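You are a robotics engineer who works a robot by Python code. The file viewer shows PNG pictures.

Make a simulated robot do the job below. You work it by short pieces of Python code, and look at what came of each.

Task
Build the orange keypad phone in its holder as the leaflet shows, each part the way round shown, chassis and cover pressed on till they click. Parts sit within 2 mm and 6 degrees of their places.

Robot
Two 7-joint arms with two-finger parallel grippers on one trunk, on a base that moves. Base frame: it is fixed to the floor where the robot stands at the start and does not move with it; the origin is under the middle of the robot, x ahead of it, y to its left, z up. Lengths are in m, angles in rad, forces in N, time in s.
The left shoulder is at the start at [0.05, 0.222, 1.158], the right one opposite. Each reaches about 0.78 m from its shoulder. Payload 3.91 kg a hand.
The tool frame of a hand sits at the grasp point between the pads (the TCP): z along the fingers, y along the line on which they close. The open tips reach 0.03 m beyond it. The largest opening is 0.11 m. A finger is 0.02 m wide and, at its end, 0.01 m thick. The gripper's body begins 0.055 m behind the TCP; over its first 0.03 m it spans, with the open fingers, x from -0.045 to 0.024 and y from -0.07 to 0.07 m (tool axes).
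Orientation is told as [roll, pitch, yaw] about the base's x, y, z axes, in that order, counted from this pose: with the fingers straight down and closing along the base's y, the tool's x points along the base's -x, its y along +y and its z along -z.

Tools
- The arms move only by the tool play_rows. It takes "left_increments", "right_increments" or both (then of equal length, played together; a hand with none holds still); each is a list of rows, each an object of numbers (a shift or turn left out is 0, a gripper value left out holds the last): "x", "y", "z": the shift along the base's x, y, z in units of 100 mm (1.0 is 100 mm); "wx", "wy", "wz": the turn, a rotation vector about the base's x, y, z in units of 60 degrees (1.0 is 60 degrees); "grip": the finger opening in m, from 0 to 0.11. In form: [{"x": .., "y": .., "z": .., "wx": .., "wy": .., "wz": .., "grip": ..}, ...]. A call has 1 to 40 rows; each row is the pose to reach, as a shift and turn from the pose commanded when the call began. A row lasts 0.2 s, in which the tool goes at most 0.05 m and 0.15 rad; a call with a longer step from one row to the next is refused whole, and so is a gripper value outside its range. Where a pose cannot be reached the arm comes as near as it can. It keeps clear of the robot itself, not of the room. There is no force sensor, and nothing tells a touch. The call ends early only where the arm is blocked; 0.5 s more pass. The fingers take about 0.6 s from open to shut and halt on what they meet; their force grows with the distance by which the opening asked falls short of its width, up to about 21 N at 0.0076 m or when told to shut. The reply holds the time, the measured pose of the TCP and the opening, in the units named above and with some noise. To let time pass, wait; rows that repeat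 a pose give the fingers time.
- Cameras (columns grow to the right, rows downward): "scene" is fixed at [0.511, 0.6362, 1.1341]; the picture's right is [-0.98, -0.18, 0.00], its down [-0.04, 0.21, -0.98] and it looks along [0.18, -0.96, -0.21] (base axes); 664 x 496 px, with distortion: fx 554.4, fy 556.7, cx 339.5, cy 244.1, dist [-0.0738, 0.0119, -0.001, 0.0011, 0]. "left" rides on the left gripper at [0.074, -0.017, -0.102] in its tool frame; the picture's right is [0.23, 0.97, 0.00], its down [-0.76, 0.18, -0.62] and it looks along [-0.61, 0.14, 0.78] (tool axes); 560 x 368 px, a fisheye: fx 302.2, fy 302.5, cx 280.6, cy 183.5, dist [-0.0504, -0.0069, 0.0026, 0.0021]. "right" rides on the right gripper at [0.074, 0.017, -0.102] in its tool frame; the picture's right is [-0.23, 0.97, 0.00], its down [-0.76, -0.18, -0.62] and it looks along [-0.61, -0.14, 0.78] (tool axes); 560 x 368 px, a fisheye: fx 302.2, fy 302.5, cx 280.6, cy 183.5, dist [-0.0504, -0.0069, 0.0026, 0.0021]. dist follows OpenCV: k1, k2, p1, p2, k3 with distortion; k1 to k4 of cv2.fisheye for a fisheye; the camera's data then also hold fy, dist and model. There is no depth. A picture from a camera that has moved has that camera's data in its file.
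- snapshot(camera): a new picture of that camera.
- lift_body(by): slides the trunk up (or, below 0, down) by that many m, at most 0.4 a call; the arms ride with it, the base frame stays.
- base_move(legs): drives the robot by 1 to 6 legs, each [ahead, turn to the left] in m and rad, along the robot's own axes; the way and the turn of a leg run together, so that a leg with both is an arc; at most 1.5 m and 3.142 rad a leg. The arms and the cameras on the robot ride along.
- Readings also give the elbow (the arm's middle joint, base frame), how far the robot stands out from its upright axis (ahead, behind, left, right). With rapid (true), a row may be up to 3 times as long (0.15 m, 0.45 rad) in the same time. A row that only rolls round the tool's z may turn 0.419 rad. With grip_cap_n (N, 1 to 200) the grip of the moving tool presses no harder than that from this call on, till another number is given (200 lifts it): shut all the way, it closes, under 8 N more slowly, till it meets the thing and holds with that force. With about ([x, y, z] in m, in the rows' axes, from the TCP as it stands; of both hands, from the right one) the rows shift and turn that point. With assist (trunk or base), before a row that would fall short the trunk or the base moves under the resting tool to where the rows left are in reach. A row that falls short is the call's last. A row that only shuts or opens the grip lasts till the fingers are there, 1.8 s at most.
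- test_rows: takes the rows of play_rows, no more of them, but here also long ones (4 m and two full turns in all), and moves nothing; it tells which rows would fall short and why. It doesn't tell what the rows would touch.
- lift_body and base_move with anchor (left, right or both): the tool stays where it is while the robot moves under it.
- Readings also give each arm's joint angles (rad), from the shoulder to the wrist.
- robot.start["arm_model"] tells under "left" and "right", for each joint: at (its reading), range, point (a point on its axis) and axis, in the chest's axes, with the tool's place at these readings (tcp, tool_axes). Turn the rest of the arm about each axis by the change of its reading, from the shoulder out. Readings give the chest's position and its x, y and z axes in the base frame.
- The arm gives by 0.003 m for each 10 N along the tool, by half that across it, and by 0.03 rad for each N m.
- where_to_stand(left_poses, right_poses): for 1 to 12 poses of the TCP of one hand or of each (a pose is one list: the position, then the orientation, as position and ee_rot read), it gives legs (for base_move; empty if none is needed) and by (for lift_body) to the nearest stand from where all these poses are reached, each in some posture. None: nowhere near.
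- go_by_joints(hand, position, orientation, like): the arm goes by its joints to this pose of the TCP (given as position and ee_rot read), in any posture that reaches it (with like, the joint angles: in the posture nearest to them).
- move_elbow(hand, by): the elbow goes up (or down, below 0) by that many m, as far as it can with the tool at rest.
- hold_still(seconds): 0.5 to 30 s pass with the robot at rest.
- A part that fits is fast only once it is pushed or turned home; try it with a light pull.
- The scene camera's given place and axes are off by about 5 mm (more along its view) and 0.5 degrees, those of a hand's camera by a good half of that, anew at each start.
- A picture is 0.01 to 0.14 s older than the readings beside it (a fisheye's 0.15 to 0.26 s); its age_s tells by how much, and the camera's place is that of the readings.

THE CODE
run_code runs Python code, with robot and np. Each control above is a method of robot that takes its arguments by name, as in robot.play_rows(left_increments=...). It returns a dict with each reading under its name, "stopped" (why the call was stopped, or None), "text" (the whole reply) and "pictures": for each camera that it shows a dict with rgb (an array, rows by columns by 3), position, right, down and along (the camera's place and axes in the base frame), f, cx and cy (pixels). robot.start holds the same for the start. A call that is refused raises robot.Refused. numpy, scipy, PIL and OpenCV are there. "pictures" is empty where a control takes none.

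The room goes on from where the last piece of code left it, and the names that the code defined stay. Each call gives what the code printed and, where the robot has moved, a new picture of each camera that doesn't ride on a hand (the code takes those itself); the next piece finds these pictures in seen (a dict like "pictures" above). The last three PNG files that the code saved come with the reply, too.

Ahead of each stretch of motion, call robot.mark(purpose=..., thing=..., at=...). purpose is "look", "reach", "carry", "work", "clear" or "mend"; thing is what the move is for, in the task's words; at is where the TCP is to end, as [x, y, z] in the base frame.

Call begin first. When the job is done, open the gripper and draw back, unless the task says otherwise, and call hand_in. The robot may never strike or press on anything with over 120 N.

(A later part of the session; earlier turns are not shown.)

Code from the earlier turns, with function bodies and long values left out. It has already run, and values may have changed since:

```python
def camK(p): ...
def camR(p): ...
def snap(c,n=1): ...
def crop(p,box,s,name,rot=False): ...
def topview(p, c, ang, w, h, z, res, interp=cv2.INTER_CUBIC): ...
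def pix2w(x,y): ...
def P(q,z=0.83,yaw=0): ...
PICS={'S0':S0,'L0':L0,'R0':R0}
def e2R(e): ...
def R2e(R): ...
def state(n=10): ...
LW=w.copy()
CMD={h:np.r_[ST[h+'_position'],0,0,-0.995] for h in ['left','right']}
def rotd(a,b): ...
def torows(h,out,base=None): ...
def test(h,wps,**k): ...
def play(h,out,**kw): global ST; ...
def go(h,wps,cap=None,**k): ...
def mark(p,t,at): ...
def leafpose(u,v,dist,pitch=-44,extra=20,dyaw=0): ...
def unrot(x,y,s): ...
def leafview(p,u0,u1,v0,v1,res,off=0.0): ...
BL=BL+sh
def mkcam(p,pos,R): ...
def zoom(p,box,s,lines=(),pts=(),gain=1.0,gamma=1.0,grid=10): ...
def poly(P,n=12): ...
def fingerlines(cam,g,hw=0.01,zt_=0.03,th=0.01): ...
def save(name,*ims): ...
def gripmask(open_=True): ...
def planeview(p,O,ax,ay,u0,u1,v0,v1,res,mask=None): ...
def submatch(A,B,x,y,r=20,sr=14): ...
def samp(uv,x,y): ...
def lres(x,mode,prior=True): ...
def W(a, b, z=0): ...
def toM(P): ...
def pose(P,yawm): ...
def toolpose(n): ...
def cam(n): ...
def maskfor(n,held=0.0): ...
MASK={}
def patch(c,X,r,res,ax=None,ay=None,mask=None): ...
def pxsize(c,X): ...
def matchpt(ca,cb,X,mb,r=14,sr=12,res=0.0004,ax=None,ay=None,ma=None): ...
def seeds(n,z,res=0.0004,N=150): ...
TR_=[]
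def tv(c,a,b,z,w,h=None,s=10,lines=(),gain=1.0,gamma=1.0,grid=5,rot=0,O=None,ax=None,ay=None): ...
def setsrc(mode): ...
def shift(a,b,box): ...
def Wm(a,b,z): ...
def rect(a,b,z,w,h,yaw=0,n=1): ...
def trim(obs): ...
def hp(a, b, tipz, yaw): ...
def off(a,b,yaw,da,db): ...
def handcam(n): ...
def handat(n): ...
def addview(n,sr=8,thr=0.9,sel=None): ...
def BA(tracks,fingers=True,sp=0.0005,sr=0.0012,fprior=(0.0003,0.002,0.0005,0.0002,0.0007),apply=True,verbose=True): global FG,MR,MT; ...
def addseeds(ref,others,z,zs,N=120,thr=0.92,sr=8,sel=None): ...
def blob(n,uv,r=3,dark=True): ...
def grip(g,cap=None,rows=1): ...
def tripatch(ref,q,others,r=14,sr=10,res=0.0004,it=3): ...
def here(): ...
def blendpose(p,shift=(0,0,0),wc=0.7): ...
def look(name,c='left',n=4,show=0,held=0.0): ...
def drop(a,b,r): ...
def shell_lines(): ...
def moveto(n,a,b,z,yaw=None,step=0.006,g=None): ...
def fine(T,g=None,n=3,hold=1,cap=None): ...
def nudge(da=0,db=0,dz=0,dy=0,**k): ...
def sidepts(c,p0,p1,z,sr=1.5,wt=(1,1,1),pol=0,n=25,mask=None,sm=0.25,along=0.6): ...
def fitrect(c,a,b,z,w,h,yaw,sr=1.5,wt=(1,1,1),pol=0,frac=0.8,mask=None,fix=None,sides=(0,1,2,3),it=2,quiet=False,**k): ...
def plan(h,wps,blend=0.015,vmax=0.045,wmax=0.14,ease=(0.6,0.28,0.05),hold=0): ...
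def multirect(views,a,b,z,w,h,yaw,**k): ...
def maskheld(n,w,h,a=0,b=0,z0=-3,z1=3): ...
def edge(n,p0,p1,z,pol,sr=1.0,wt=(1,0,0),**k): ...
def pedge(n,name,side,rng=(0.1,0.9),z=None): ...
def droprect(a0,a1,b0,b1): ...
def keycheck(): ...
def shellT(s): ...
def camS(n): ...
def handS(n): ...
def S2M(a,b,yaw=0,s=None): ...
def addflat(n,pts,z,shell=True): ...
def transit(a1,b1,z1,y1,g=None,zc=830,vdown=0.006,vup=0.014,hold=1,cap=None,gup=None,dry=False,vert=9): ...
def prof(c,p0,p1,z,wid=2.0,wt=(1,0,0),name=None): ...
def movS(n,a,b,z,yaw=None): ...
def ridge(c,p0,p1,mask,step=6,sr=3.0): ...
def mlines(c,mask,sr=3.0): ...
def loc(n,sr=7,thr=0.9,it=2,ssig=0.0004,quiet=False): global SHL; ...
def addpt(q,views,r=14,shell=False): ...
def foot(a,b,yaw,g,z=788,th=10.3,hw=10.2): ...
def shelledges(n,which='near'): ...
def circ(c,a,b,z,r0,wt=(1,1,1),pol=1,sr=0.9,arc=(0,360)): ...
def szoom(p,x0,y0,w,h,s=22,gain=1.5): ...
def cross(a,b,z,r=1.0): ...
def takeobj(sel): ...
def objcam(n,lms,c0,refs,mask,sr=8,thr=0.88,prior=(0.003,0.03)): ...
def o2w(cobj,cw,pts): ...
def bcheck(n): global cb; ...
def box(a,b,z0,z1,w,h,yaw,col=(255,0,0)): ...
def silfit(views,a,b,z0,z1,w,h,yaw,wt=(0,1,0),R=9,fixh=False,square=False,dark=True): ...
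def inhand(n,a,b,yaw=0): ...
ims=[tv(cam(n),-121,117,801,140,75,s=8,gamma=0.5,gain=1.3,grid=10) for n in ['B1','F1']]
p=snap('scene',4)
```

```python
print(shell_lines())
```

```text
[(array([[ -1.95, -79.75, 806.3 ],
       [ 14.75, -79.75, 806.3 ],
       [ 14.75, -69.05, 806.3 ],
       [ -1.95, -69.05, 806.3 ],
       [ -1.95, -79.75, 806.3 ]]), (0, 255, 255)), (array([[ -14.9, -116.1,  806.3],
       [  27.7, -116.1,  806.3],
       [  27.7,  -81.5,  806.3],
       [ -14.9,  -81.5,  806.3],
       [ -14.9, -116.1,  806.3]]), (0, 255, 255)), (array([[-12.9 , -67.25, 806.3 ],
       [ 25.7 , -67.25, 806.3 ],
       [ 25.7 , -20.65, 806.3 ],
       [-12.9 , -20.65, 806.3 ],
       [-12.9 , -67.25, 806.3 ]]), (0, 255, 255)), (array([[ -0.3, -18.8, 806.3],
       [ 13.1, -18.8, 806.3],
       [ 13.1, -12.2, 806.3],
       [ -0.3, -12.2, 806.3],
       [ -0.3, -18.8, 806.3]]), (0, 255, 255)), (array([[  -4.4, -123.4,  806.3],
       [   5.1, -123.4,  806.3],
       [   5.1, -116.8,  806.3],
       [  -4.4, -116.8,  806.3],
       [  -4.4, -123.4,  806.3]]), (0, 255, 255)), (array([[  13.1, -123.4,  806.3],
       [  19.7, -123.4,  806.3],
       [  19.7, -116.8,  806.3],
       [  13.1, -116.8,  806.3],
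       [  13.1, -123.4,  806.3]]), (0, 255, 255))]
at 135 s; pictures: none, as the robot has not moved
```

```python
for nm,(a,b,w,h),pol in [('speaker',(-144,117.2,14.2,22.2),0),('motor',(-158.3,132.3,10.4,10.4),0),('LED',(-172.3,117.2,7.4,12.4),0)]:
    print(nm); multirect(['H1','B1','B2']+(['F1'] if nm=='speaker' else []),a,b,801,w,h,0,sr=1.0,wt=(1,0,1))
print('antenna'); multirect(['H1','F1'],-71.1,117.2,801,9.3,36.4,0,sr=1.0,wt=(1,0,1))
c=cam('H1')
for a in (-170,-140,-105,-75):
    prof(c,(a,88),(a,103),801,5,(1,1,1),f'near a={a}'); prof(c,(a,130),(a,147),801,5,(1,1,1),f'far a={a}')
prof(c,(-184,106),(-170,106),801,6,(1,1,1),'top'); prof(c,(-85,117),(-56,117),801,20,(1,1,1),'bottom'); prof(c,(-155,117),(-128,117),801,8,(1,1,1),'mid');prof(c,(-180,117),(-148,117),801,6,(1,1,1),'mid')
save('a.png',np.vstack([tv(cam('H1'),-70,130,801,36,30,s=24,gamma=0.5,gain=1.5),tv(cam('F1'),-80,95,801,36,30,s=24,gamma=0.5,gain=1.5)]),np.vstack([tv(cam('N1'),-170,95,801,36,30,s=24,gamma=0.5,gain=1.5),tv(cam('B1'),-170,95,801,36,30,s=24,gamma=0.5,gain=1.5)]))
```

```text
speaker
  H1 [-143.82  117.36   14.44   22.35   -0.33]
  B1 [-144.06  116.91   14.43   22.48   -0.  ]
  B2 [-144.06  116.93   14.4    22.45   -0.09]
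  F1 [-144.01  116.55   14.2    22.19   -1.06]
centre [-144.2   117.19  800.5 ] [[0.2, 0.1], [0.0, -0.2], [0.1, -0.2], [0.3, 0.2]]
motor
  H1 [-158.29  132.22   10.4    10.13    0.11]
  B1 [-158.55  131.91   10.42   10.47   -0.24]
  B2 [-158.56  131.92   10.44   10.42    0.14]
centre [-158.79  132.23  800.54] [[-0.1, 0.2], [0.0, -0.1], [0.0, -0.1]]
LED
  H1 [-172.25  117.52    7.32   12.41   -0.3 ]
  B1 [-172.54  117.01    7.58   12.45    0.36]
  B2 [-172.53  116.98    7.3    12.37    0.04]
centre [-173.02  117.43  800.28] [[-0.0, 0.2], [0.0, -0.1], [0.0, -0.1]]
antenna
  H1 [-71.1  117.19   9.53  36.43  -0.08]
  F1 [-71.33 117.05   9.41  36.4   -0.  ]
centre [-71.18 117.19 800.8 ] [[-0.1, 0.1], [-0.1, -0.0]]
near a=-170 92.75(-131)
far a=-170 142.00(-123) 142.95(+221)
near a=-140 92.45(-123) 93.70(+39)
far a=-140 141.80(-98) 143.15(+92) 145.65(+21)
near a=-105 92.50(-149) 93.70(+51) 100.00(-123) 101.25(+120)
far a=-105 131.30(-23) 134.55(-58) 141.85(-91) 142.90(+90) 145.55(+32) 146.60(+28)
near a=-75 92.60(-171) 93.50(+102) 98.95(-177) 100.10(+45)
far a=-75 135.35(+87) 140.95(-88) 141.80(-133) 142.85(+106) 145.00(+33) 145.85(+34)
top -179.05(-81)
bottom -75.85(-191) -74.90(+82) -66.35(+123) -63.95(-44) -62.80(-84) -61.05(+94) -58.95(+89)
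mid -151.20(-114) -148.30(+36) -136.60(+66) -134.10(-91) -130.95(+150)
mid -179.00(-87) -175.95(-94) -168.65(+90) -162.75(-100) -160.10(-27) -158.60(+105) -151.25(-118) -148.45(+35)
at 135 s; pictures: a.png
```

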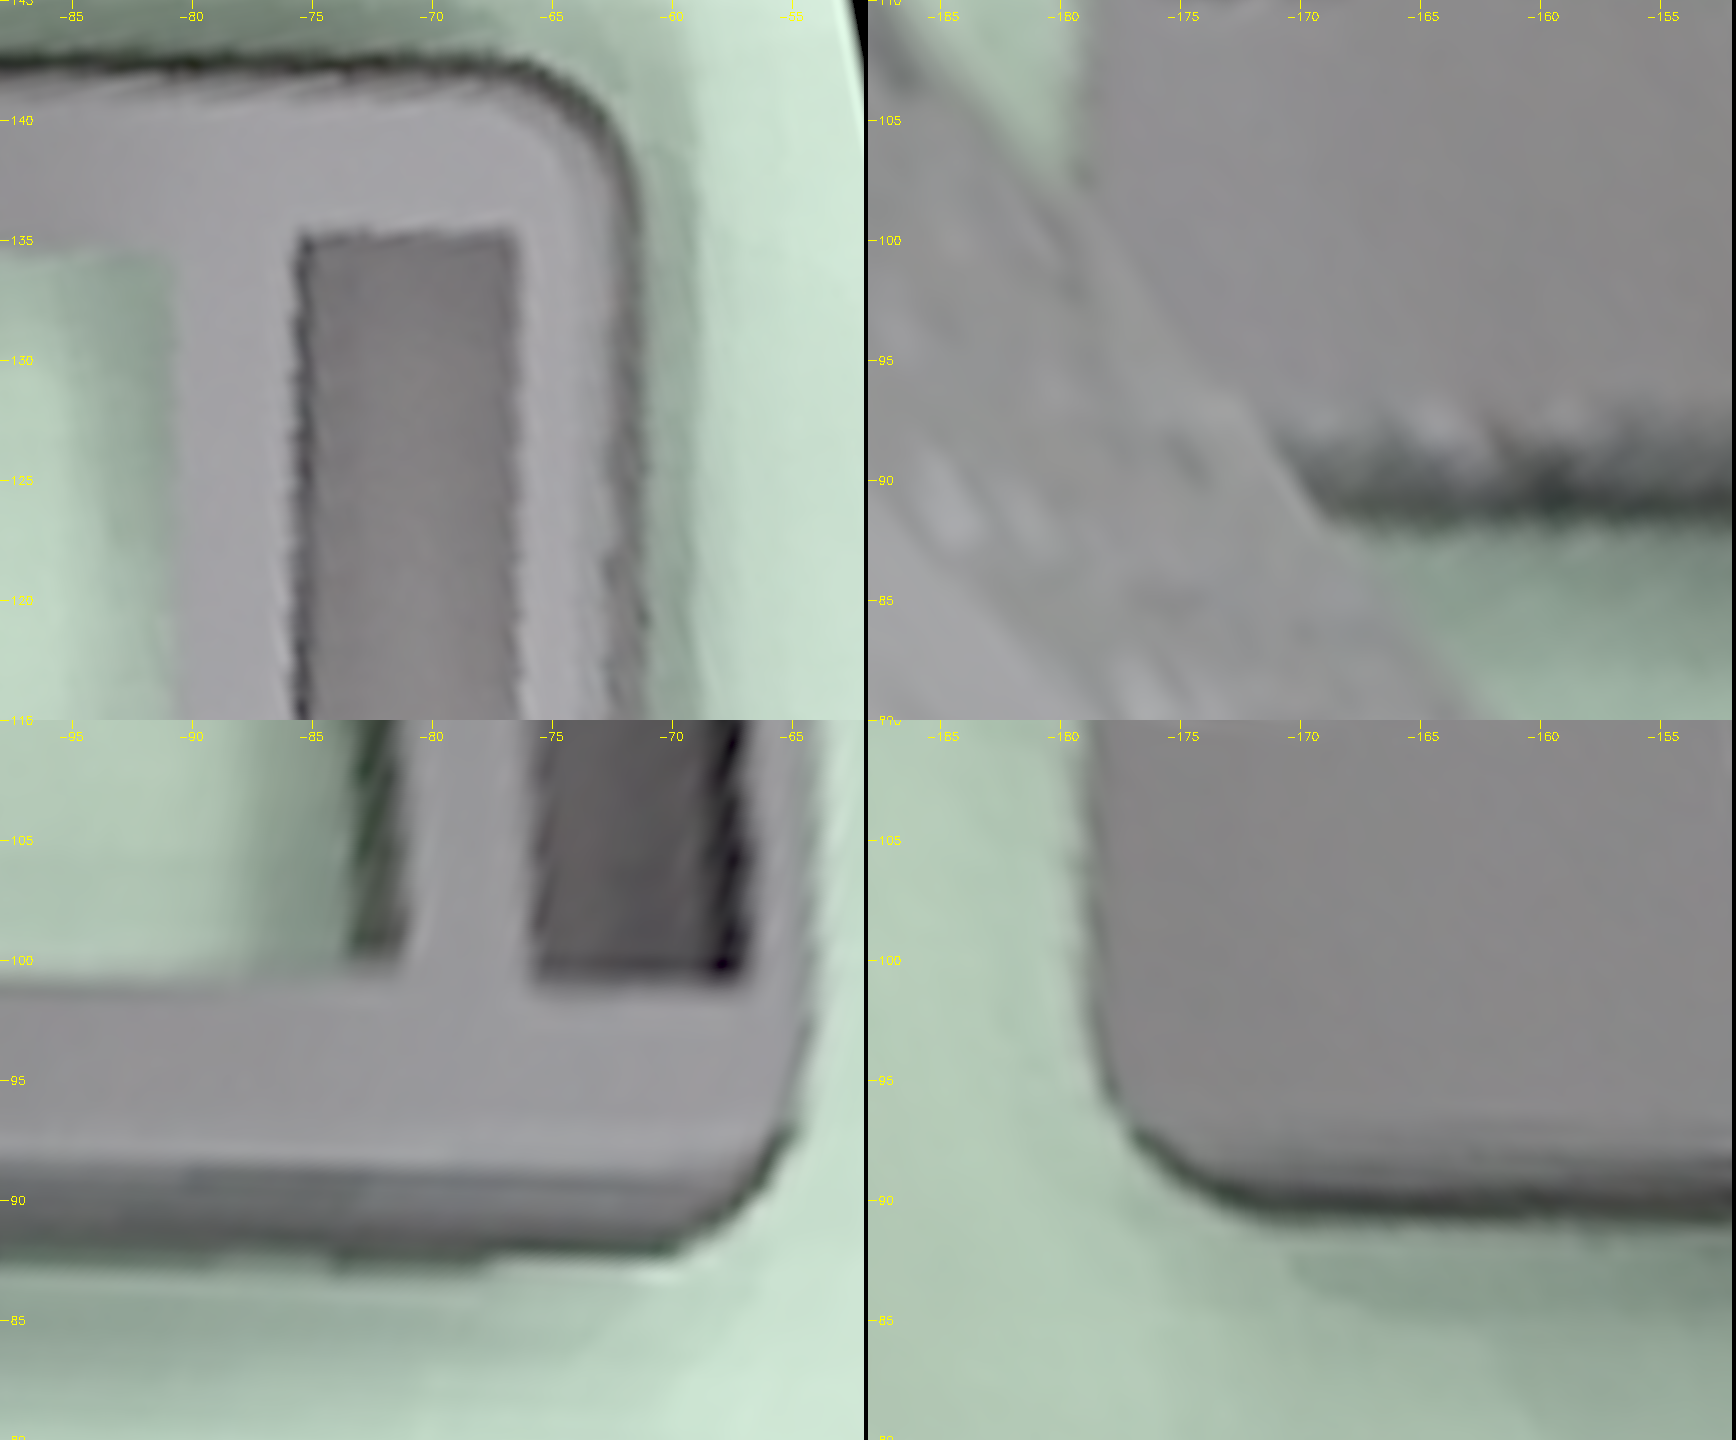

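```python
for n,a in [('H1',-105),('F1',-100),('F1',-143),('F2',-100),('N1',-150),('N2',-150),('B1',-150),('B2',-150)]:
    c=cam(n); P=toM(c['position'])*1000
    prof(c,(a,82),(a,103),800.5,8,(1,1,1),f'{n} a={a} slope {(92-P[1])/(P[2]-800.5):.3f}:')
for n in ['K1','W1','W2','N3','N4','K2','C1','E1','M1','L1']:
    P=toM(cam(n)['position'])*1000; print(n,P.round(0))
save('a.png',tv(cam('F2'),-100,95,800.5,80,30,s=20,gamma=0.5,gain=1.5))
```

```text
H1 a=-105 slope -0.300: 92.35(-148) 93.50(+51) 99.90(-125) 101.15(+122)
F1 a=-100 slope 0.699: 82.95(-34) 87.50(-137) 92.10(+69) 93.30(-25) 98.75(-28) 99.80(+119)
F1 a=-143 slope 0.699: 87.35(-96) 88.50(+19) 89.00(+19) 92.00(+72) 93.05(-30)
F2 a=-100 slope 0.774: 82.80(-34) 86.25(-86) 89.75(+19) 91.50(+77) 98.75(-21) 99.85(+89)
N1 a=-150 slope 0.618: 82.45(-27) 84.25(-11) 85.35(-11) 88.15(-52) 90.05(+25) 91.85(+24) 93.50(+29)
N2 a=-150 slope 0.837: 85.25(-31) 86.70(+10) 88.00(-20) 89.50(+36) 92.00(+14) 93.70(+31)
B1 a=-150 slope 0.440: 84.30(-16) 85.60(-21) 89.05(-86) 91.00(+30) 92.10(+82)
B2 a=-150 slope 0.469: 84.20(-25) 85.60(-17) 87.20(-15) 88.90(-79) 90.45(+25) 92.10(+63) 93.60(+25)
K1 [ 48. 113. 925.]
W1 [ 57. 103. 943.]
W2 [ 58. 101. 923.]
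N3 [-85. -11. 924.]
N4 [-85. -11. 937.]
K2 [ 48. 113. 923.]
C1 [-160. -151.  940.]
E1 [169. 211. 934.]
M1 [  33.  -79. 1074.]
L1 [ 207. -213. 1201.]
at 135 s; pictures: a.png
```

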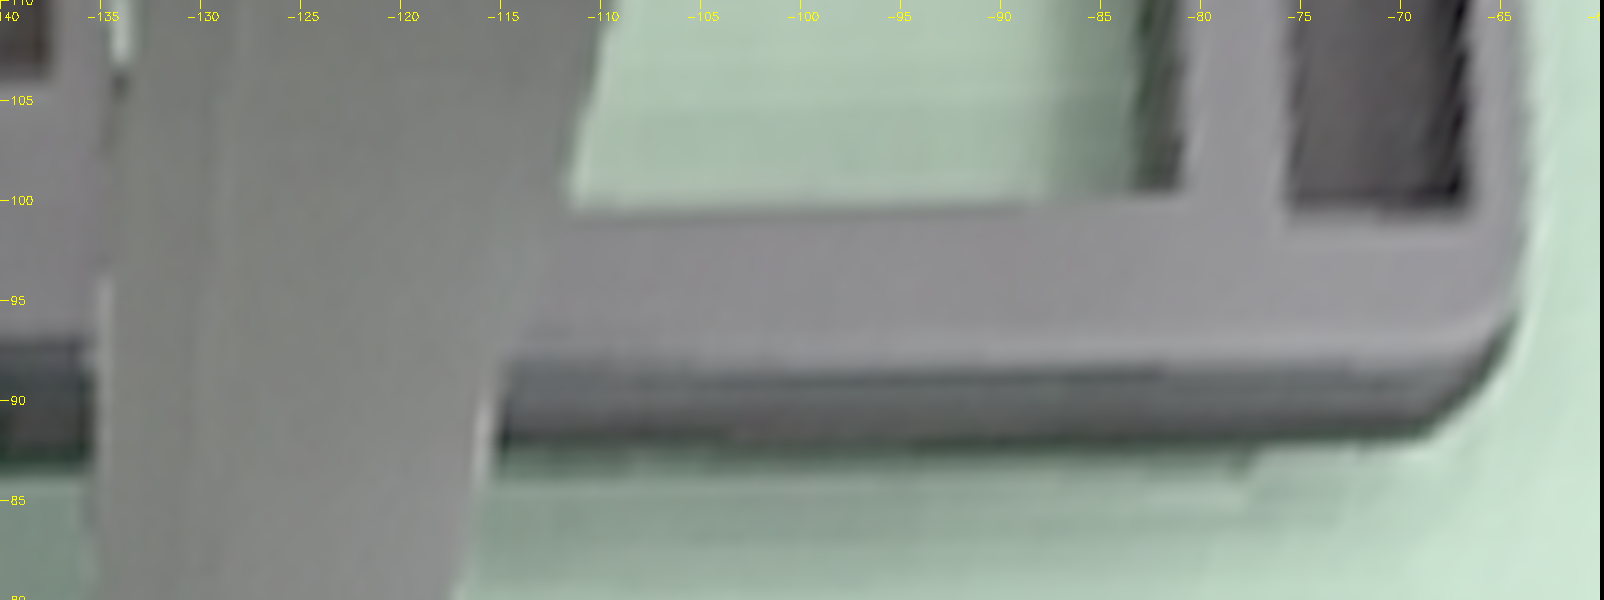

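```python
r=fine(moveto('H1',-122.5,117.55,796.3,90),n=5,hold=2)
look('H2'); h=loc('H2')
for nm,(a,b,w,h_) in [('speaker',(-144.2,117.2,14.3,22.3)),('motor',(-158.7,132.2,10.4,10.4)),('LED',(-172.8,117.2,7.4,12.4)),('ant',(-71.1,117.2,9.4,36.4))]:
    print(nm); multirect(['H2','H1']+(['B1','B2'] if nm!='ant' else ['F1']),a,b,800.5,w,h_,0,sr=1.0,wt=(1,0,1))
save('a.png',tv(cam('H2'),-121,117,800.5,140,85,s=10,gamma=0.5,gain=1.3,grid=10))
```

```text
t=136.8 n=7 err mm [ 0.3 -0.4 -0.8] rot [ 0.001 -0.    -0.001] gap 0.0597 q [1.319, 1.44, -1.761, 1.606, -1.625, 1.133, -0.611] stopped=None
H2: 16 lm (0 shell) lines F, med 0.51px sd [0.07 0.08 0.12] | hand [-122.01  117.3   796.49   89.88   -0.1     0.  ] | minus cmd [ 0.21  0.52 -1.2 ] -0.21 | shell [0.38 0.41] -0.06
speaker
  H2 [-144.2   117.32   14.57   22.46   -0.03]
  H1 [-144.17  117.3    14.49   22.43   -0.32]
  B1 [-144.33  117.22   14.49   22.56   -0.  ]
  B2 [-144.35  117.26   14.45   22.53   -0.09]
centre [-144.35  117.3   800.36] [[-0.0, 0.1], [-0.1, 0.1], [0.0, -0.1], [0.1, -0.1]]
motor
  H2 [-158.68  132.21   10.4    10.22    0.14]
  H1 [-158.69  132.21   10.43   10.17    0.11]
  B1 [-158.88  132.28   10.46   10.51   -0.25]
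  B2 [-158.91  132.31   10.48   10.46    0.11]
centre [-158.77  132.22  800.52] [[-0.1, 0.1], [-0.0, 0.1], [0.0, -0.1], [0.1, -0.2]]
LED
  H2 [-172.7   117.46    7.4    12.39    0.23]
  H1 [-172.7   117.45    7.35   12.45   -0.31]
  B1 [-172.92  117.33    7.61   12.49    0.36]
  B2 [-172.93  117.31    7.33   12.41    0.04]
centre [-173.02  117.43  800.26] [[-0.0, 0.1], [-0.0, 0.1], [0.0, -0.1], [0.0, -0.1]]
ant
  H2 [-71.19 117.15   9.57  36.51  -0.  ]
  H1 [-71.19 117.12   9.56  36.56  -0.08]
  F1 [-71.06 117.42   9.44  36.4   -0.01]
centre [-71.16 117.18 800.74] [[-0.0, 0.0], [-0.1, 0.0], [-0.1, -0.0]]
at 137 s; pictures: scene, a.png
```

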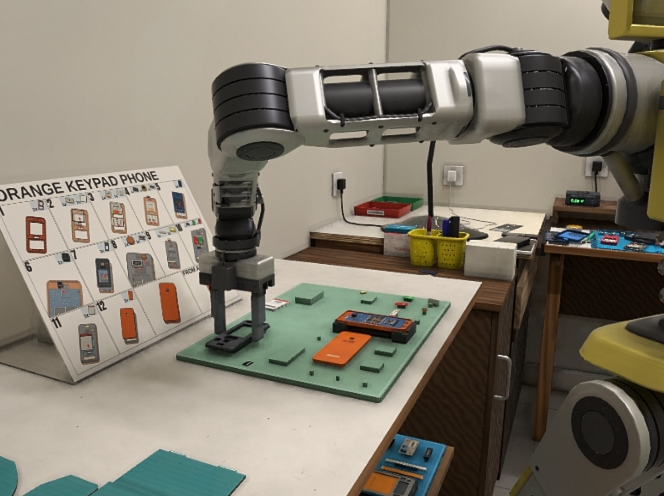

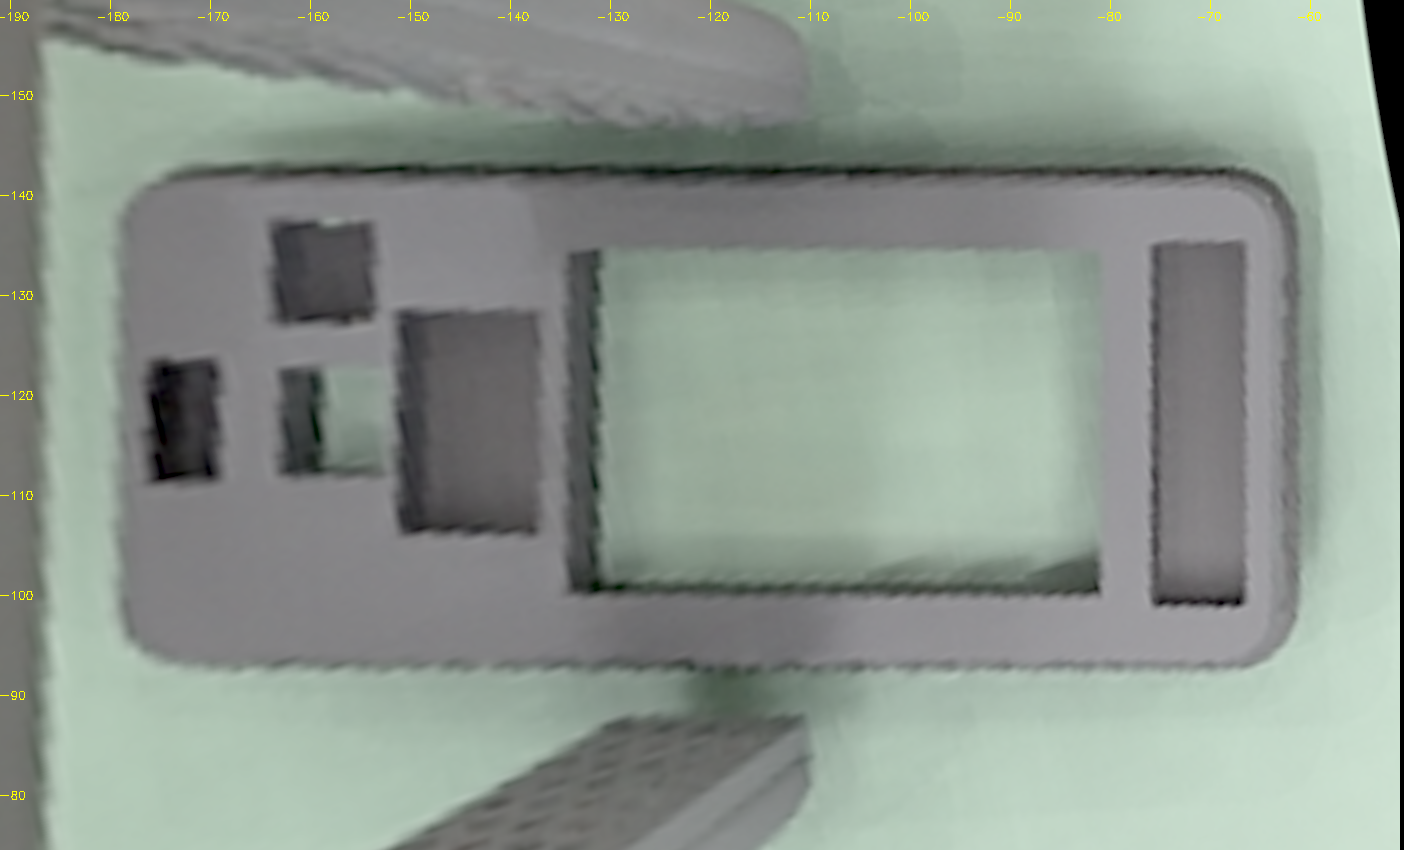

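```python
CH0=(-121.85,117.25)
def ch(u,v,z=800.5): return (CH0[0]-v,CH0[1]+u,z)
POCK=dict(led=(0.1,50.9,12.4,7.4),motor=(15,36.9,10.4,10.4),spk=(0.05,22.4,22.45,14.5),ant=(-0.08,-50.67,36.5,9.5))
old=takeobj(lambda p:-185<p[0]<-58 and 88<p[1]<146 and p[2]>792)
pts=[ch(u+sx*w/2,v+sy*h_/2)[:2] for u,v,w,h_ in POCK.values() for sx in(-1,1) for sy in(-1,1)]
n0=len(TR_); addflat('H2',pts,800.5,shell=False); CHL=TR_[n0:]; del TR_[n0:]
r=grip(0.048,cap=7,rows=3)
look('H3',held=0.052); maskheld('H3',56,124,z0=-3,z1=5); h=loc('H3')
full=np.full(MASK['H3'].shape,1,MASK['H3'].dtype)*MASK['H3'].max()
cH3=objcam('H3',CHL,cam('H3'),['H2'],full)
Q=[ch(0,0),ch(0,60),ch(0,-60),ch(26,0),ch(-26,0)]
print(o2w(cH3,handcam('H3'),Q).round(2)); print(o2w(cam('H2'),handcam('H2'),Q).round(2))
save('a.png',tv(cam('H3'),-121,117,800.5,140,85,s=10,gamma=0.5,gain=1.3,grid=10))
```

```text
t=138.2 n=3 err mm [ 0.4 -0.4 -0.8] rot [ 0.001 -0.    -0.001] gap 0.0518 q [1.319, 1.44, -1.761, 1.606, -1.625, 1.133, -0.611] stopped=None
H3: 8 lm (0 shell) lines F, med 0.27px sd [0.11 0.27 0.19] | hand [-122.31  117.4   796.47   89.94   -0.07    0.03] | minus cmd [-0.09  0.62 -1.22] -0.15 | shell [0.38 0.41] -0.06
 obj H3 16 med px 0.07 shift [ -0.08  -0.32  -0.08  -2.74 -12.86  -0.9 ]
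[[ -0.12  -0.13   4.16]
 [ -0.24  59.87   4.19]
 [ -0.01 -60.13   4.14]
 [ 25.87  -0.08   3.79]
 [-26.12  -0.18   4.54]]
[[ -0.04  -0.16   4.01]
 [ -0.17  59.84   4.02]
 [  0.09 -60.16   4.01]
 [ 25.96  -0.1    3.97]
 [-26.04  -0.22   4.06]]
at 138 s; pictures: scene, a.png
```

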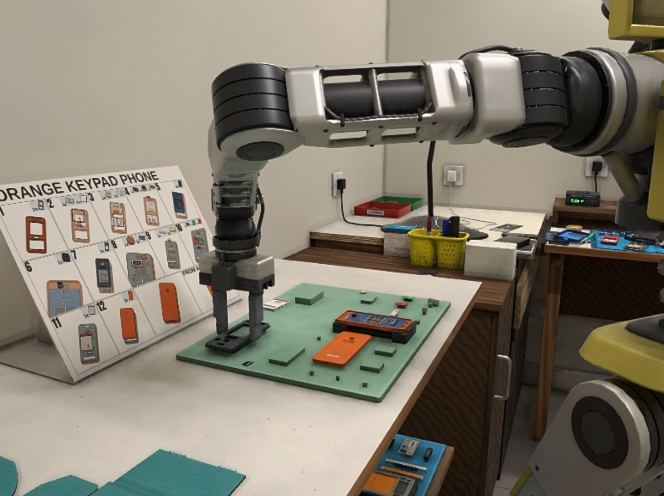

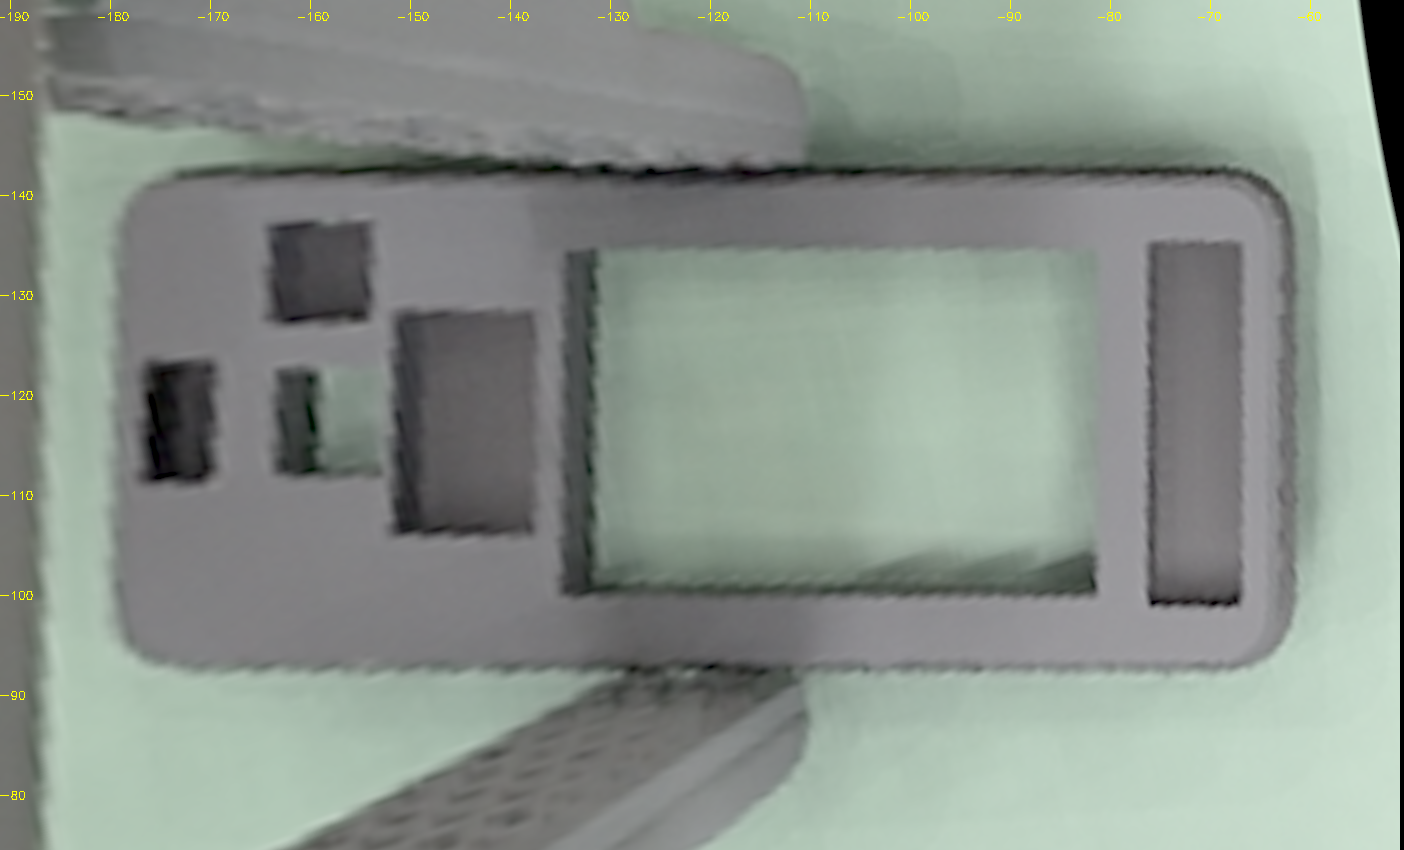

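```python
a1,b1,y1=S2M(6.5,-66.3,-0.1)
mark('carry','chassis',hp(a1,b1,810.5,y1))
r=transit(a1+0.4,b1-0.1,819,y1+0.15,zc=834,vup=0.010)
look('H4',show=2.5,held=0.052); maskheld('H4',56,124,z0=-3,z1=5); h=loc('H4'); print(handS('H4'))
c0=mkcam(PICS['H4'],cH3['position'],camR(cH3))
cH4=objcam('H4',CHL,c0,['H2'],full)
print(o2w(cH4,handcam('H4'),Q).round(2)); print(o2w(cH4,camS('H4'),Q).round(2))
```

```text
t=142.3 n=20 err mm [ 1.  -0.5 -0.6] rot [0.002 0.001 0.008] gap 0.0518 q [1.361, 1.21, -1.791, 2.19, -1.881, 1.283, -1.321] stopped=None
H4: 36 lm (0 shell) lines RN, med 0.15px sd [0.06 0.07 0.05] | hand [  6.93 -65.65 817.94   0.25   0.13   0.  ] | minus cmd [-0.35  0.34 -1.06] 0.26 | shell [0.38 0.41] -0.06
[  6.55 -66.06 817.94   0.31   0.13   0.  ]
 obj H4 13 med px 0.19 shift [-0.13  0.13  0.02 -3.82 -0.89  0.66]
[[  0.01  -0.23   4.06]
 [ -0.06  59.77   4.3 ]
 [  0.08 -60.23   3.82]
 [ 26.01  -0.2    3.65]
 [-25.99  -0.27   4.48]]
[[   6.57  -66.29  822.  ]
 [   6.17   -6.29  822.24]
 [   6.97 -126.29  821.77]
 [  32.56  -66.11  821.53]
 [ -19.43  -66.46  822.48]]
at 142 s; pictures: scene, H4.png
```

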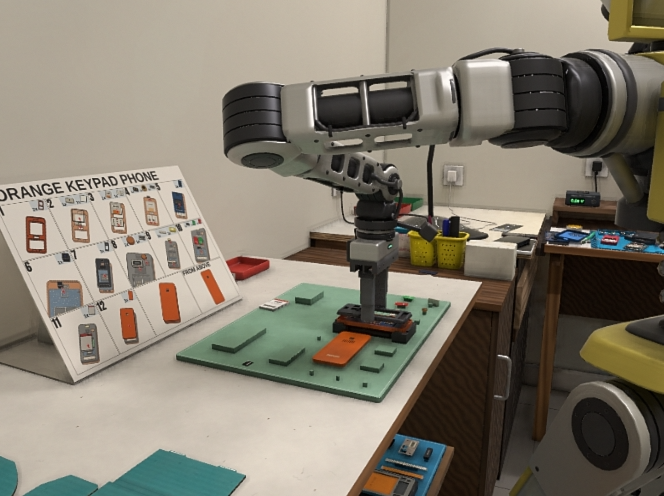

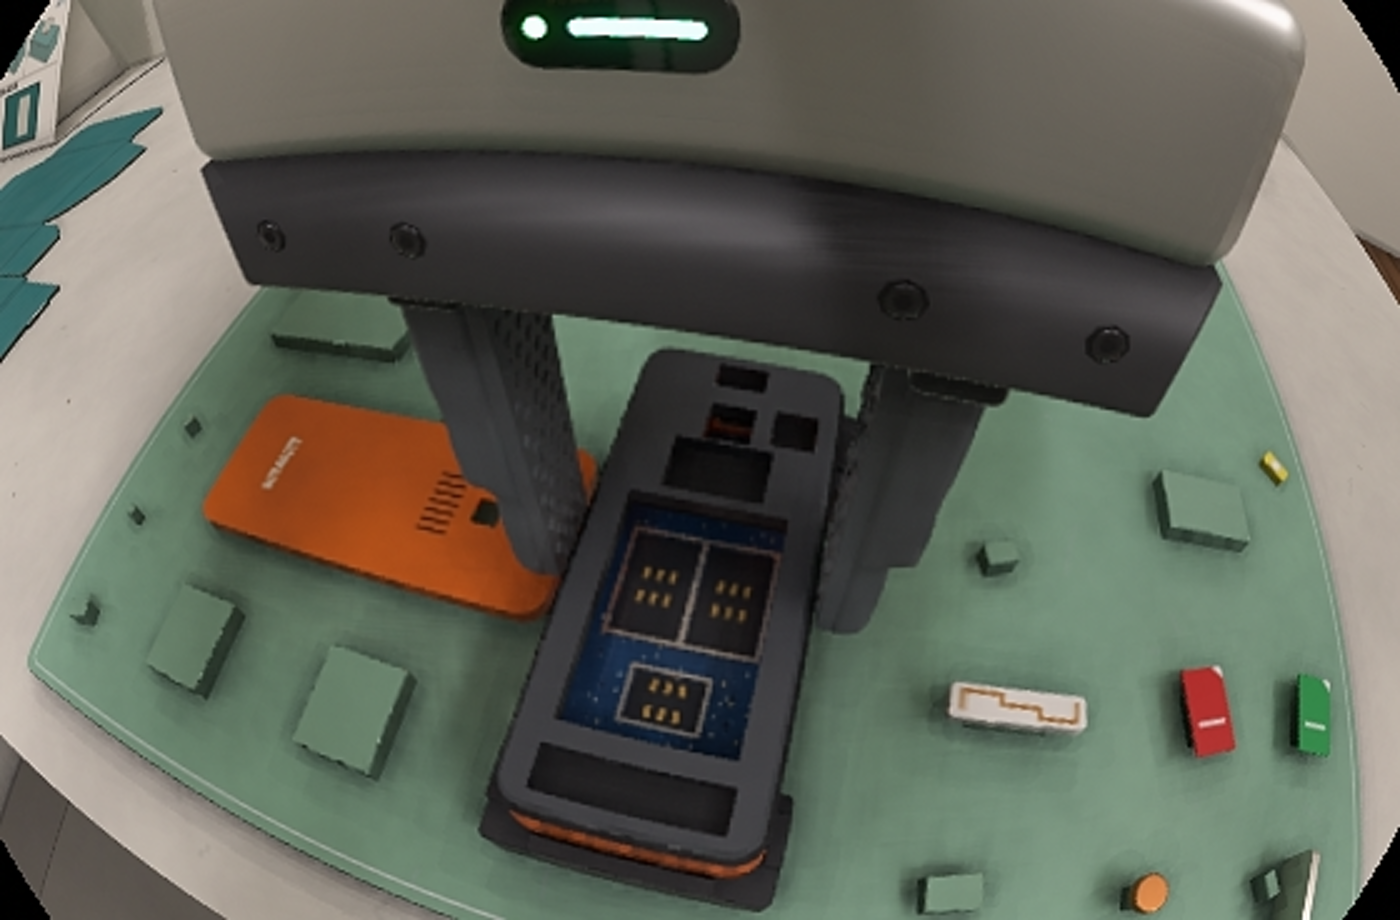

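```python
for n in ['B6','F4','F6','H4']:
    c=camS(n)
    prof(c,(8,-121),(8,-130),808.5,24,(1,0.5,0),n+' rim near')
    print(n,'mem',fitrect(c,6.3,-93.3,808.4,17.5,13.7,0,sr=0.8,wt=(1,1,0),quiet=True).round(2))
    prof(c,(0,-67),(12,-67),808.4,16,(1,1,0),n+' divider')
    prof(c,(-2,-85),(-2,-76),808.4,10,(1,1,0),n+' sim near')
for n in ['B6','F4','F6']:
    c=camS(n)
    for b in (-50,-70,-100,-112):
        prof(c,(27,b),(36,b),808.5,6,(1,-1,0),f'{n} rim r {b}'); prof(c,(-24,b),(-15,b),808.5,6,(1,-1,0),f'{n} rim l {b}')
save('a.png',tv(camS('H4'),6,-110,808.5,70,50,s=16,gamma=0.6,gain=1.3,lines=[(rect(6.4,-66.4,808.5,52.5,120.5,0),(0,255,255))]))
```

```text
B6 rim near -123.70(+62) -125.30(+100) -127.00(-217) -128.30(+66)
B6 mem [  6.3  -93.66  17.55  13.58   0.09]
B6 divider 0.50(+72) 1.70(-74) 5.60(+184) 6.95(-168) 11.05(+75)
B6 sim near -81.55(+155) -80.45(-178)
F4 rim near 
F4 mem [  6.31 -93.16  17.53  12.48   0.09]
F4 divider 0.45(+85) 1.65(-89) 5.60(+190) 6.95(-175) 11.10(+93)
F4 sim near -81.50(+205) -80.45(-238)
F6 rim near 
F6 mem [  6.27 -93.16  17.58  12.48   0.02]
F6 divider 0.45(+88) 1.65(-93) 5.55(+195) 6.95(-177) 11.10(+87)
F6 sim near -81.50(+203) -80.45(-245)
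H4 rim near -123.75(-44) -125.30(+99) -127.45(-93) -128.45(+50)
H4 mem [  6.33 -93.6   17.6   13.59   0.22]
H4 divider 0.50(+55) 1.65(-55) 5.55(+151) 7.00(-142) 11.15(+51)
H4 sim near -81.50(+139) -80.35(-162)
B6 rim r -50 29.65(+40) 32.25(-32)
B6 rim l -50 -19.60(+29) -16.95(-30)
B6 rim r -70 29.60(+44) 32.60(-47)
B6 rim l -70 -19.55(+43) -16.90(-44)
B6 rim r -100 29.75(+59) 32.65(-75)
B6 rim l -100 -19.50(+60) -16.75(-54)
B6 rim r -112 29.85(+55) 32.70(-66)
B6 rim l -112 -19.55(+58) -16.75(-56)
F4 rim r -50 29.60(+56) 32.60(-69)
F4 rim l -50 -23.60(-24) -19.70(+51) -17.00(-52)
F4 rim r -70 29.70(+54) 32.60(-73)
F4 rim l -70 -23.55(-25) -19.65(+58) -16.90(-54)
F4 rim r -100 30.00(+50) 32.65(-75)
F4 rim l -100 -19.55(+68) -16.80(-56)
F4 rim r -112 
F4 rim l -112 -19.55(+58) -16.85(-57)
F6 rim r -50 29.60(+56) 32.55(-68)
F6 rim l -50 -23.55(-28) -19.75(+49) -16.95(-48)
F6 rim r -70 29.65(+55) 32.60(-73)
F6 rim l -70 -23.55(-27) -19.70(+57) -16.95(-52)
F6 rim r -100 29.85(+52) 32.65(-77)
F6 rim l -100 -19.55(+70) -16.80(-55)
F6 rim r -112 
F6 rim l -112 -19.55(+61) -16.75(-56)
at 142 s; pictures: a.png
```

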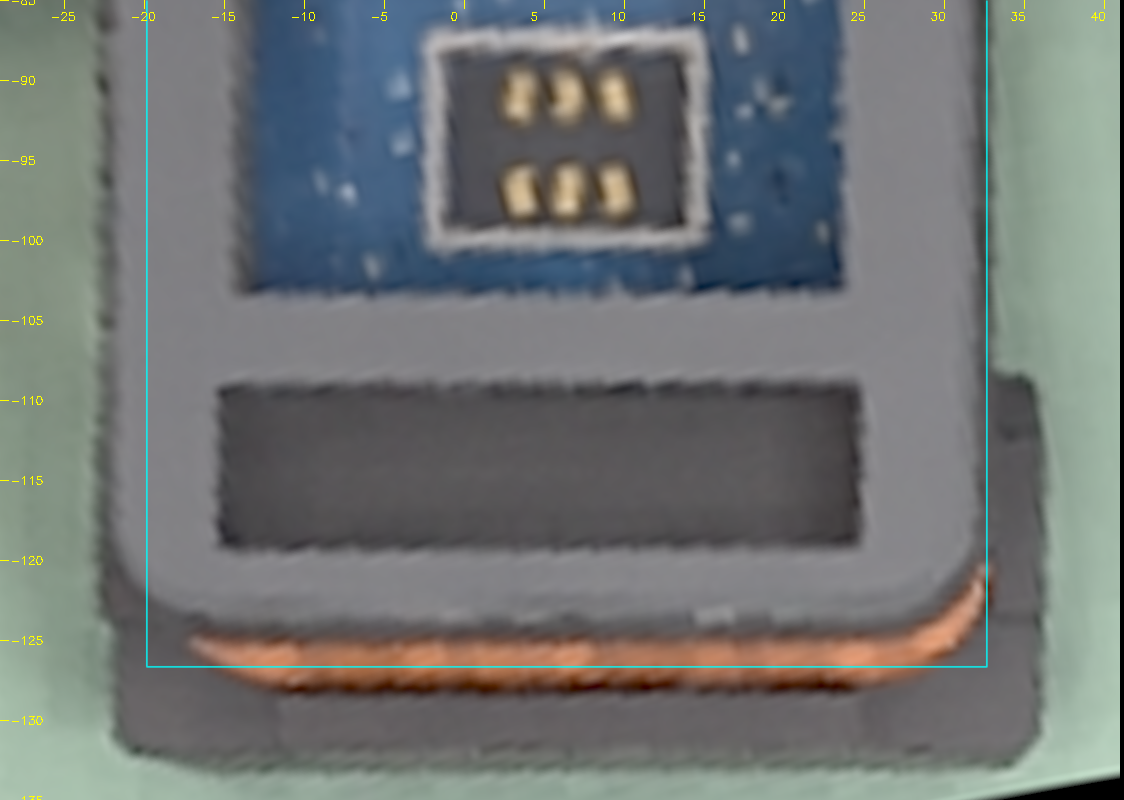

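```python
r=fine(movS('H4',6.48,-66.37,810.9,0.03),n=6,hold=2)
def chpose(n,held=True):
    c0=mkcam(PICS[n],cH3['position'],camR(cH3))
    co=objcam(n,CHL,c0,['H2'],full)
    print(' in hand',o2w(co,handcam(n),Q).round(2).tolist()); print(' shell  ',o2w(co,camS(n),Q).round(2).tolist()); return co
look('H5',held=0.052); maskheld('H5',56,124,z0=-3,z1=5); h=loc('H5'); print(handS('H5'))
cH5=chpose('H5')
c=camS('H5'); prof(c,(0,-67),(12,-67),808.4,16,(1,1,0),' divider'); prof(c,(-2,-85),(-2,-76),808.4,10,(1,1,0),' sim near')
save('a.png',tv(camS('H5'),6,-66,813.8,80,140,s=8,gamma=0.6,gain=1.3,grid=10))
p=snap('scene',4); crop(p,(325,290,425,350),10,'b.png')
```

```text
t=144.0 n=8 err mm [ 1.3 -0.5 -1.1] rot [ 0.002 -0.     0.003] gap 0.0518 q [1.347, 1.203, -1.798, 2.182, -1.897, 1.269, -1.328] stopped=None
H5: 35 lm (0 shell) lines RN, med 0.18px sd [0.05 0.07 0.05] | hand [  6.63 -66.15 811.46  -0.24   0.13   0.02] | minus cmd [-0.58  0.15 -0.5 ] 0.05 | shell [0.38 0.41] -0.06
[  6.25 -66.56 811.46  -0.18   0.13   0.02]
 obj H5 14 med px 0.27 shift [-0.15  0.22 -0.1  -2.72 -1.04  1.05]
 in hand [[0.05, -0.31, 4.21], [-0.0, 59.69, 4.38], [0.1, -60.31, 4.04], [26.05, -0.29, 3.79], [-25.95, -0.33, 4.62]]
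 shell   [[6.31, -66.86, 815.66], [6.44, -6.86, 815.82], [6.17, -126.86, 815.51], [32.3, -66.92, 815.19], [-19.69, -66.81, 816.14]]
 divider 0.45(+58) 1.60(-56) 5.50(+170) 6.85(-152) 11.00(+62)
 sim near -81.50(+154) -80.35(-163)
at 144 s; pictures: scene, a.png, b.png
```

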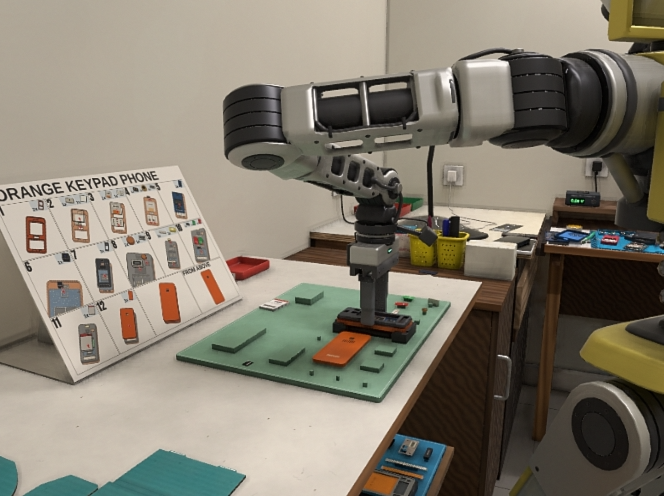

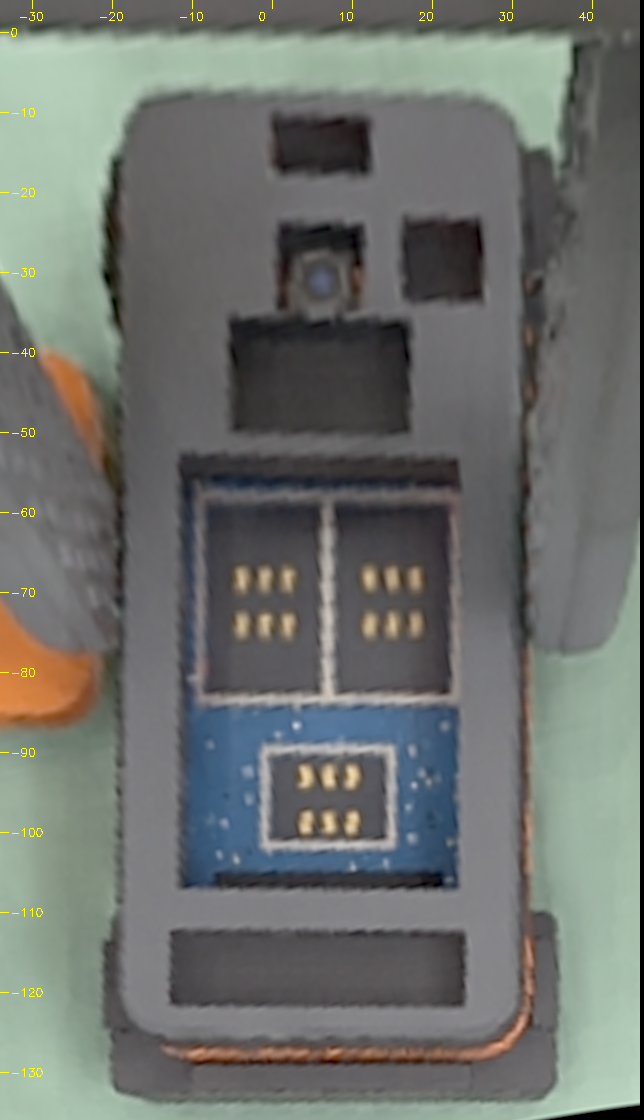

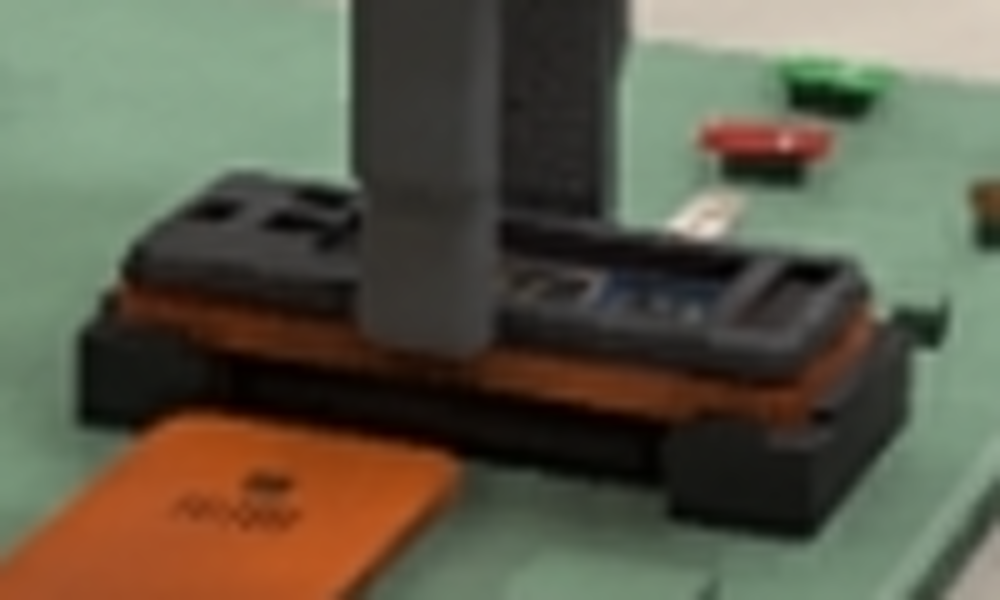

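```python
r=nudge(0.2,0.25,-1.4,0.15,n=3,hold=2)
look('H6',held=0.052); maskheld('H6',56,124,z0=-3,z1=5); h=loc('H6'); print(handS('H6'))
cH6=chpose('H6')
c=camS('H6'); prof(c,(0,-67),(12,-67),808.4,16,(1,1,0),' divider'); prof(c,(-2,-85),(-2,-76),808.4,10,(1,1,0),' sim near')
p=snap('scene',4); crop(p,(325,290,425,350),10,'b.png')
```

```text
t=145.1 n=5 err mm [ 1.   0.3 -0.1] rot [ 0.002 -0.    -0.   ] gap 0.0518 q [1.344, 1.201, -1.798, 2.18, -1.901, 1.267, -1.326] stopped=None
H6: 35 lm (0 shell) lines RN, med 0.14px sd [0.05 0.07 0.05] | hand [  6.88 -66.1  810.56  -0.23   0.09  -0.02] | minus cmd [-0.53 -0.05 -0.  ] -0.09 | shell [0.38 0.41] -0.06
[  6.5  -66.51 810.56  -0.17   0.09  -0.02]
 obj H6 14 med px 0.26 shift [-0.15  0.21 -0.1  -2.28 -0.88  1.01]
 in hand [[0.04, -0.3, 4.21], [-0.01, 59.7, 4.36], [0.1, -60.3, 4.07], [26.04, -0.28, 3.81], [-25.95, -0.32, 4.62]]
 shell   [[6.55, -66.81, 814.78], [6.67, -6.81, 814.95], [6.43, -126.81, 814.61], [32.55, -66.86, 814.33], [-19.45, -66.76, 815.22]]
 divider 0.50(+59) 1.60(-64) 5.55(+176) 6.90(-150) 11.10(+67)
 sim near -81.55(+154) -80.40(-163)
at 145 s; pictures: scene, b.png
```

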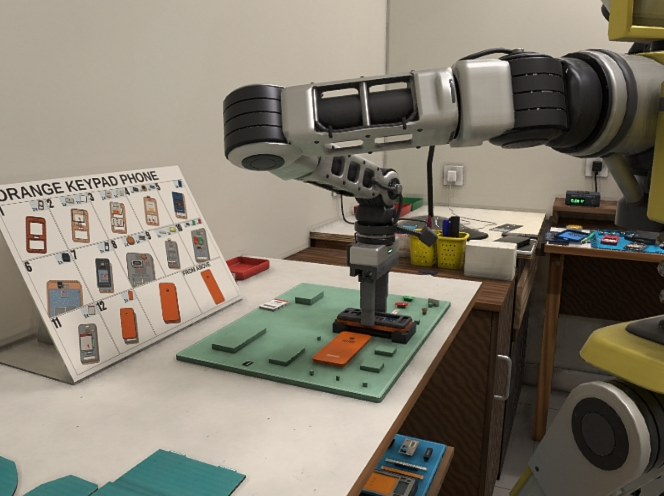

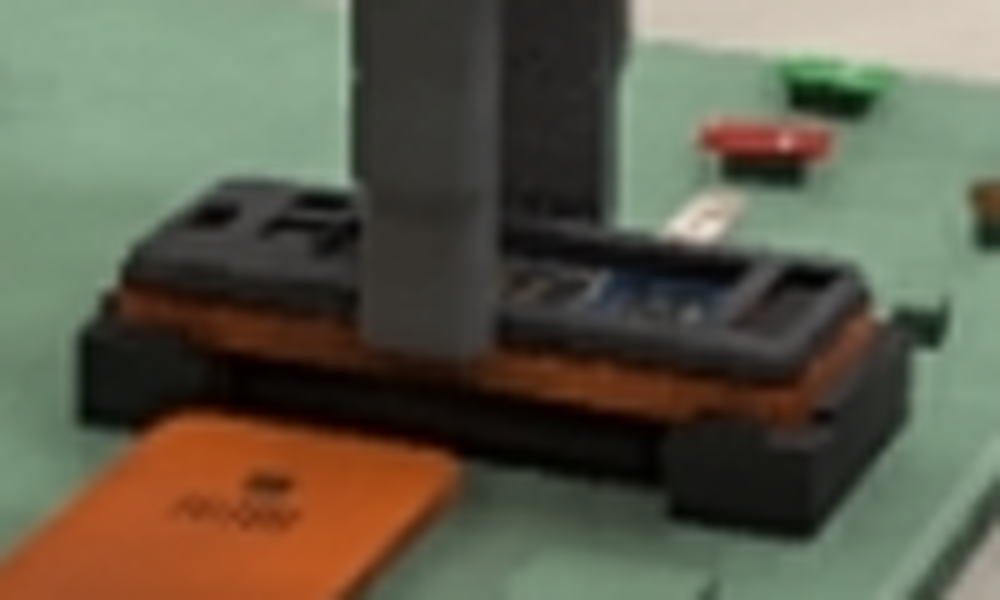

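```python
r=grip(0.057,rows=2)
look('H7'); maskheld('H7',56,124,z0=-3,z1=5); h=loc('H7'); print(handS('H7'))
cH7=chpose('H7')
c=camS('H7'); prof(c,(0,-67),(12,-67),808.4,16,(1,1,0),' divider'); prof(c,(-2,-85),(-2,-76),808.4,10,(1,1,0),' sim near')
p=snap('scene',8); PICS['S7']=p; crop(p,(325,290,425,350),10,'b.png')
save('a.png',tv(camS('H7'),6,-66,813.8,80,140,s=8,gamma=0.6,gain=1.3,grid=10))
```

```text
t=145.9 n=2 err mm [-1.4  0.9  0.1] rot [ 0.002 -0.    -0.   ] gap 0.0566 q [1.342, 1.201, -1.799, 2.178, -1.902, 1.265, -1.326] stopped=None
H7: 36 lm (0 shell) lines RN, med 0.15px sd [0.05 0.07 0.05] | hand [  6.83 -66.13 809.38  -0.22   0.12   0.  ] | minus cmd [-0.58 -0.08 -1.18] -0.08 | shell [0.38 0.41] -0.06
[  6.45 -66.54 809.38  -0.16   0.12   0.  ]
 obj H7 14 med px 0.23 shift [-0.07  0.22 -1.85 -1.67 10.07  0.63]
 in hand [[-0.01, -0.34, 5.88], [-0.09, 59.66, 6.13], [0.06, -60.34, 5.62], [25.99, -0.31, 5.75], [-26.01, -0.37, 6.0]]
 shell   [[6.45, -66.87, 815.26], [6.53, -6.87, 815.51], [6.36, -126.87, 815.01], [32.45, -66.91, 815.08], [-19.55, -66.84, 815.44]]
 divider 0.50(+57) 1.65(-62) 5.60(+167) 6.95(-161) 11.10(+65)
 sim near -81.55(+140) -80.45(-164)
at 146 s; pictures: scene, b.png, a.png
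```

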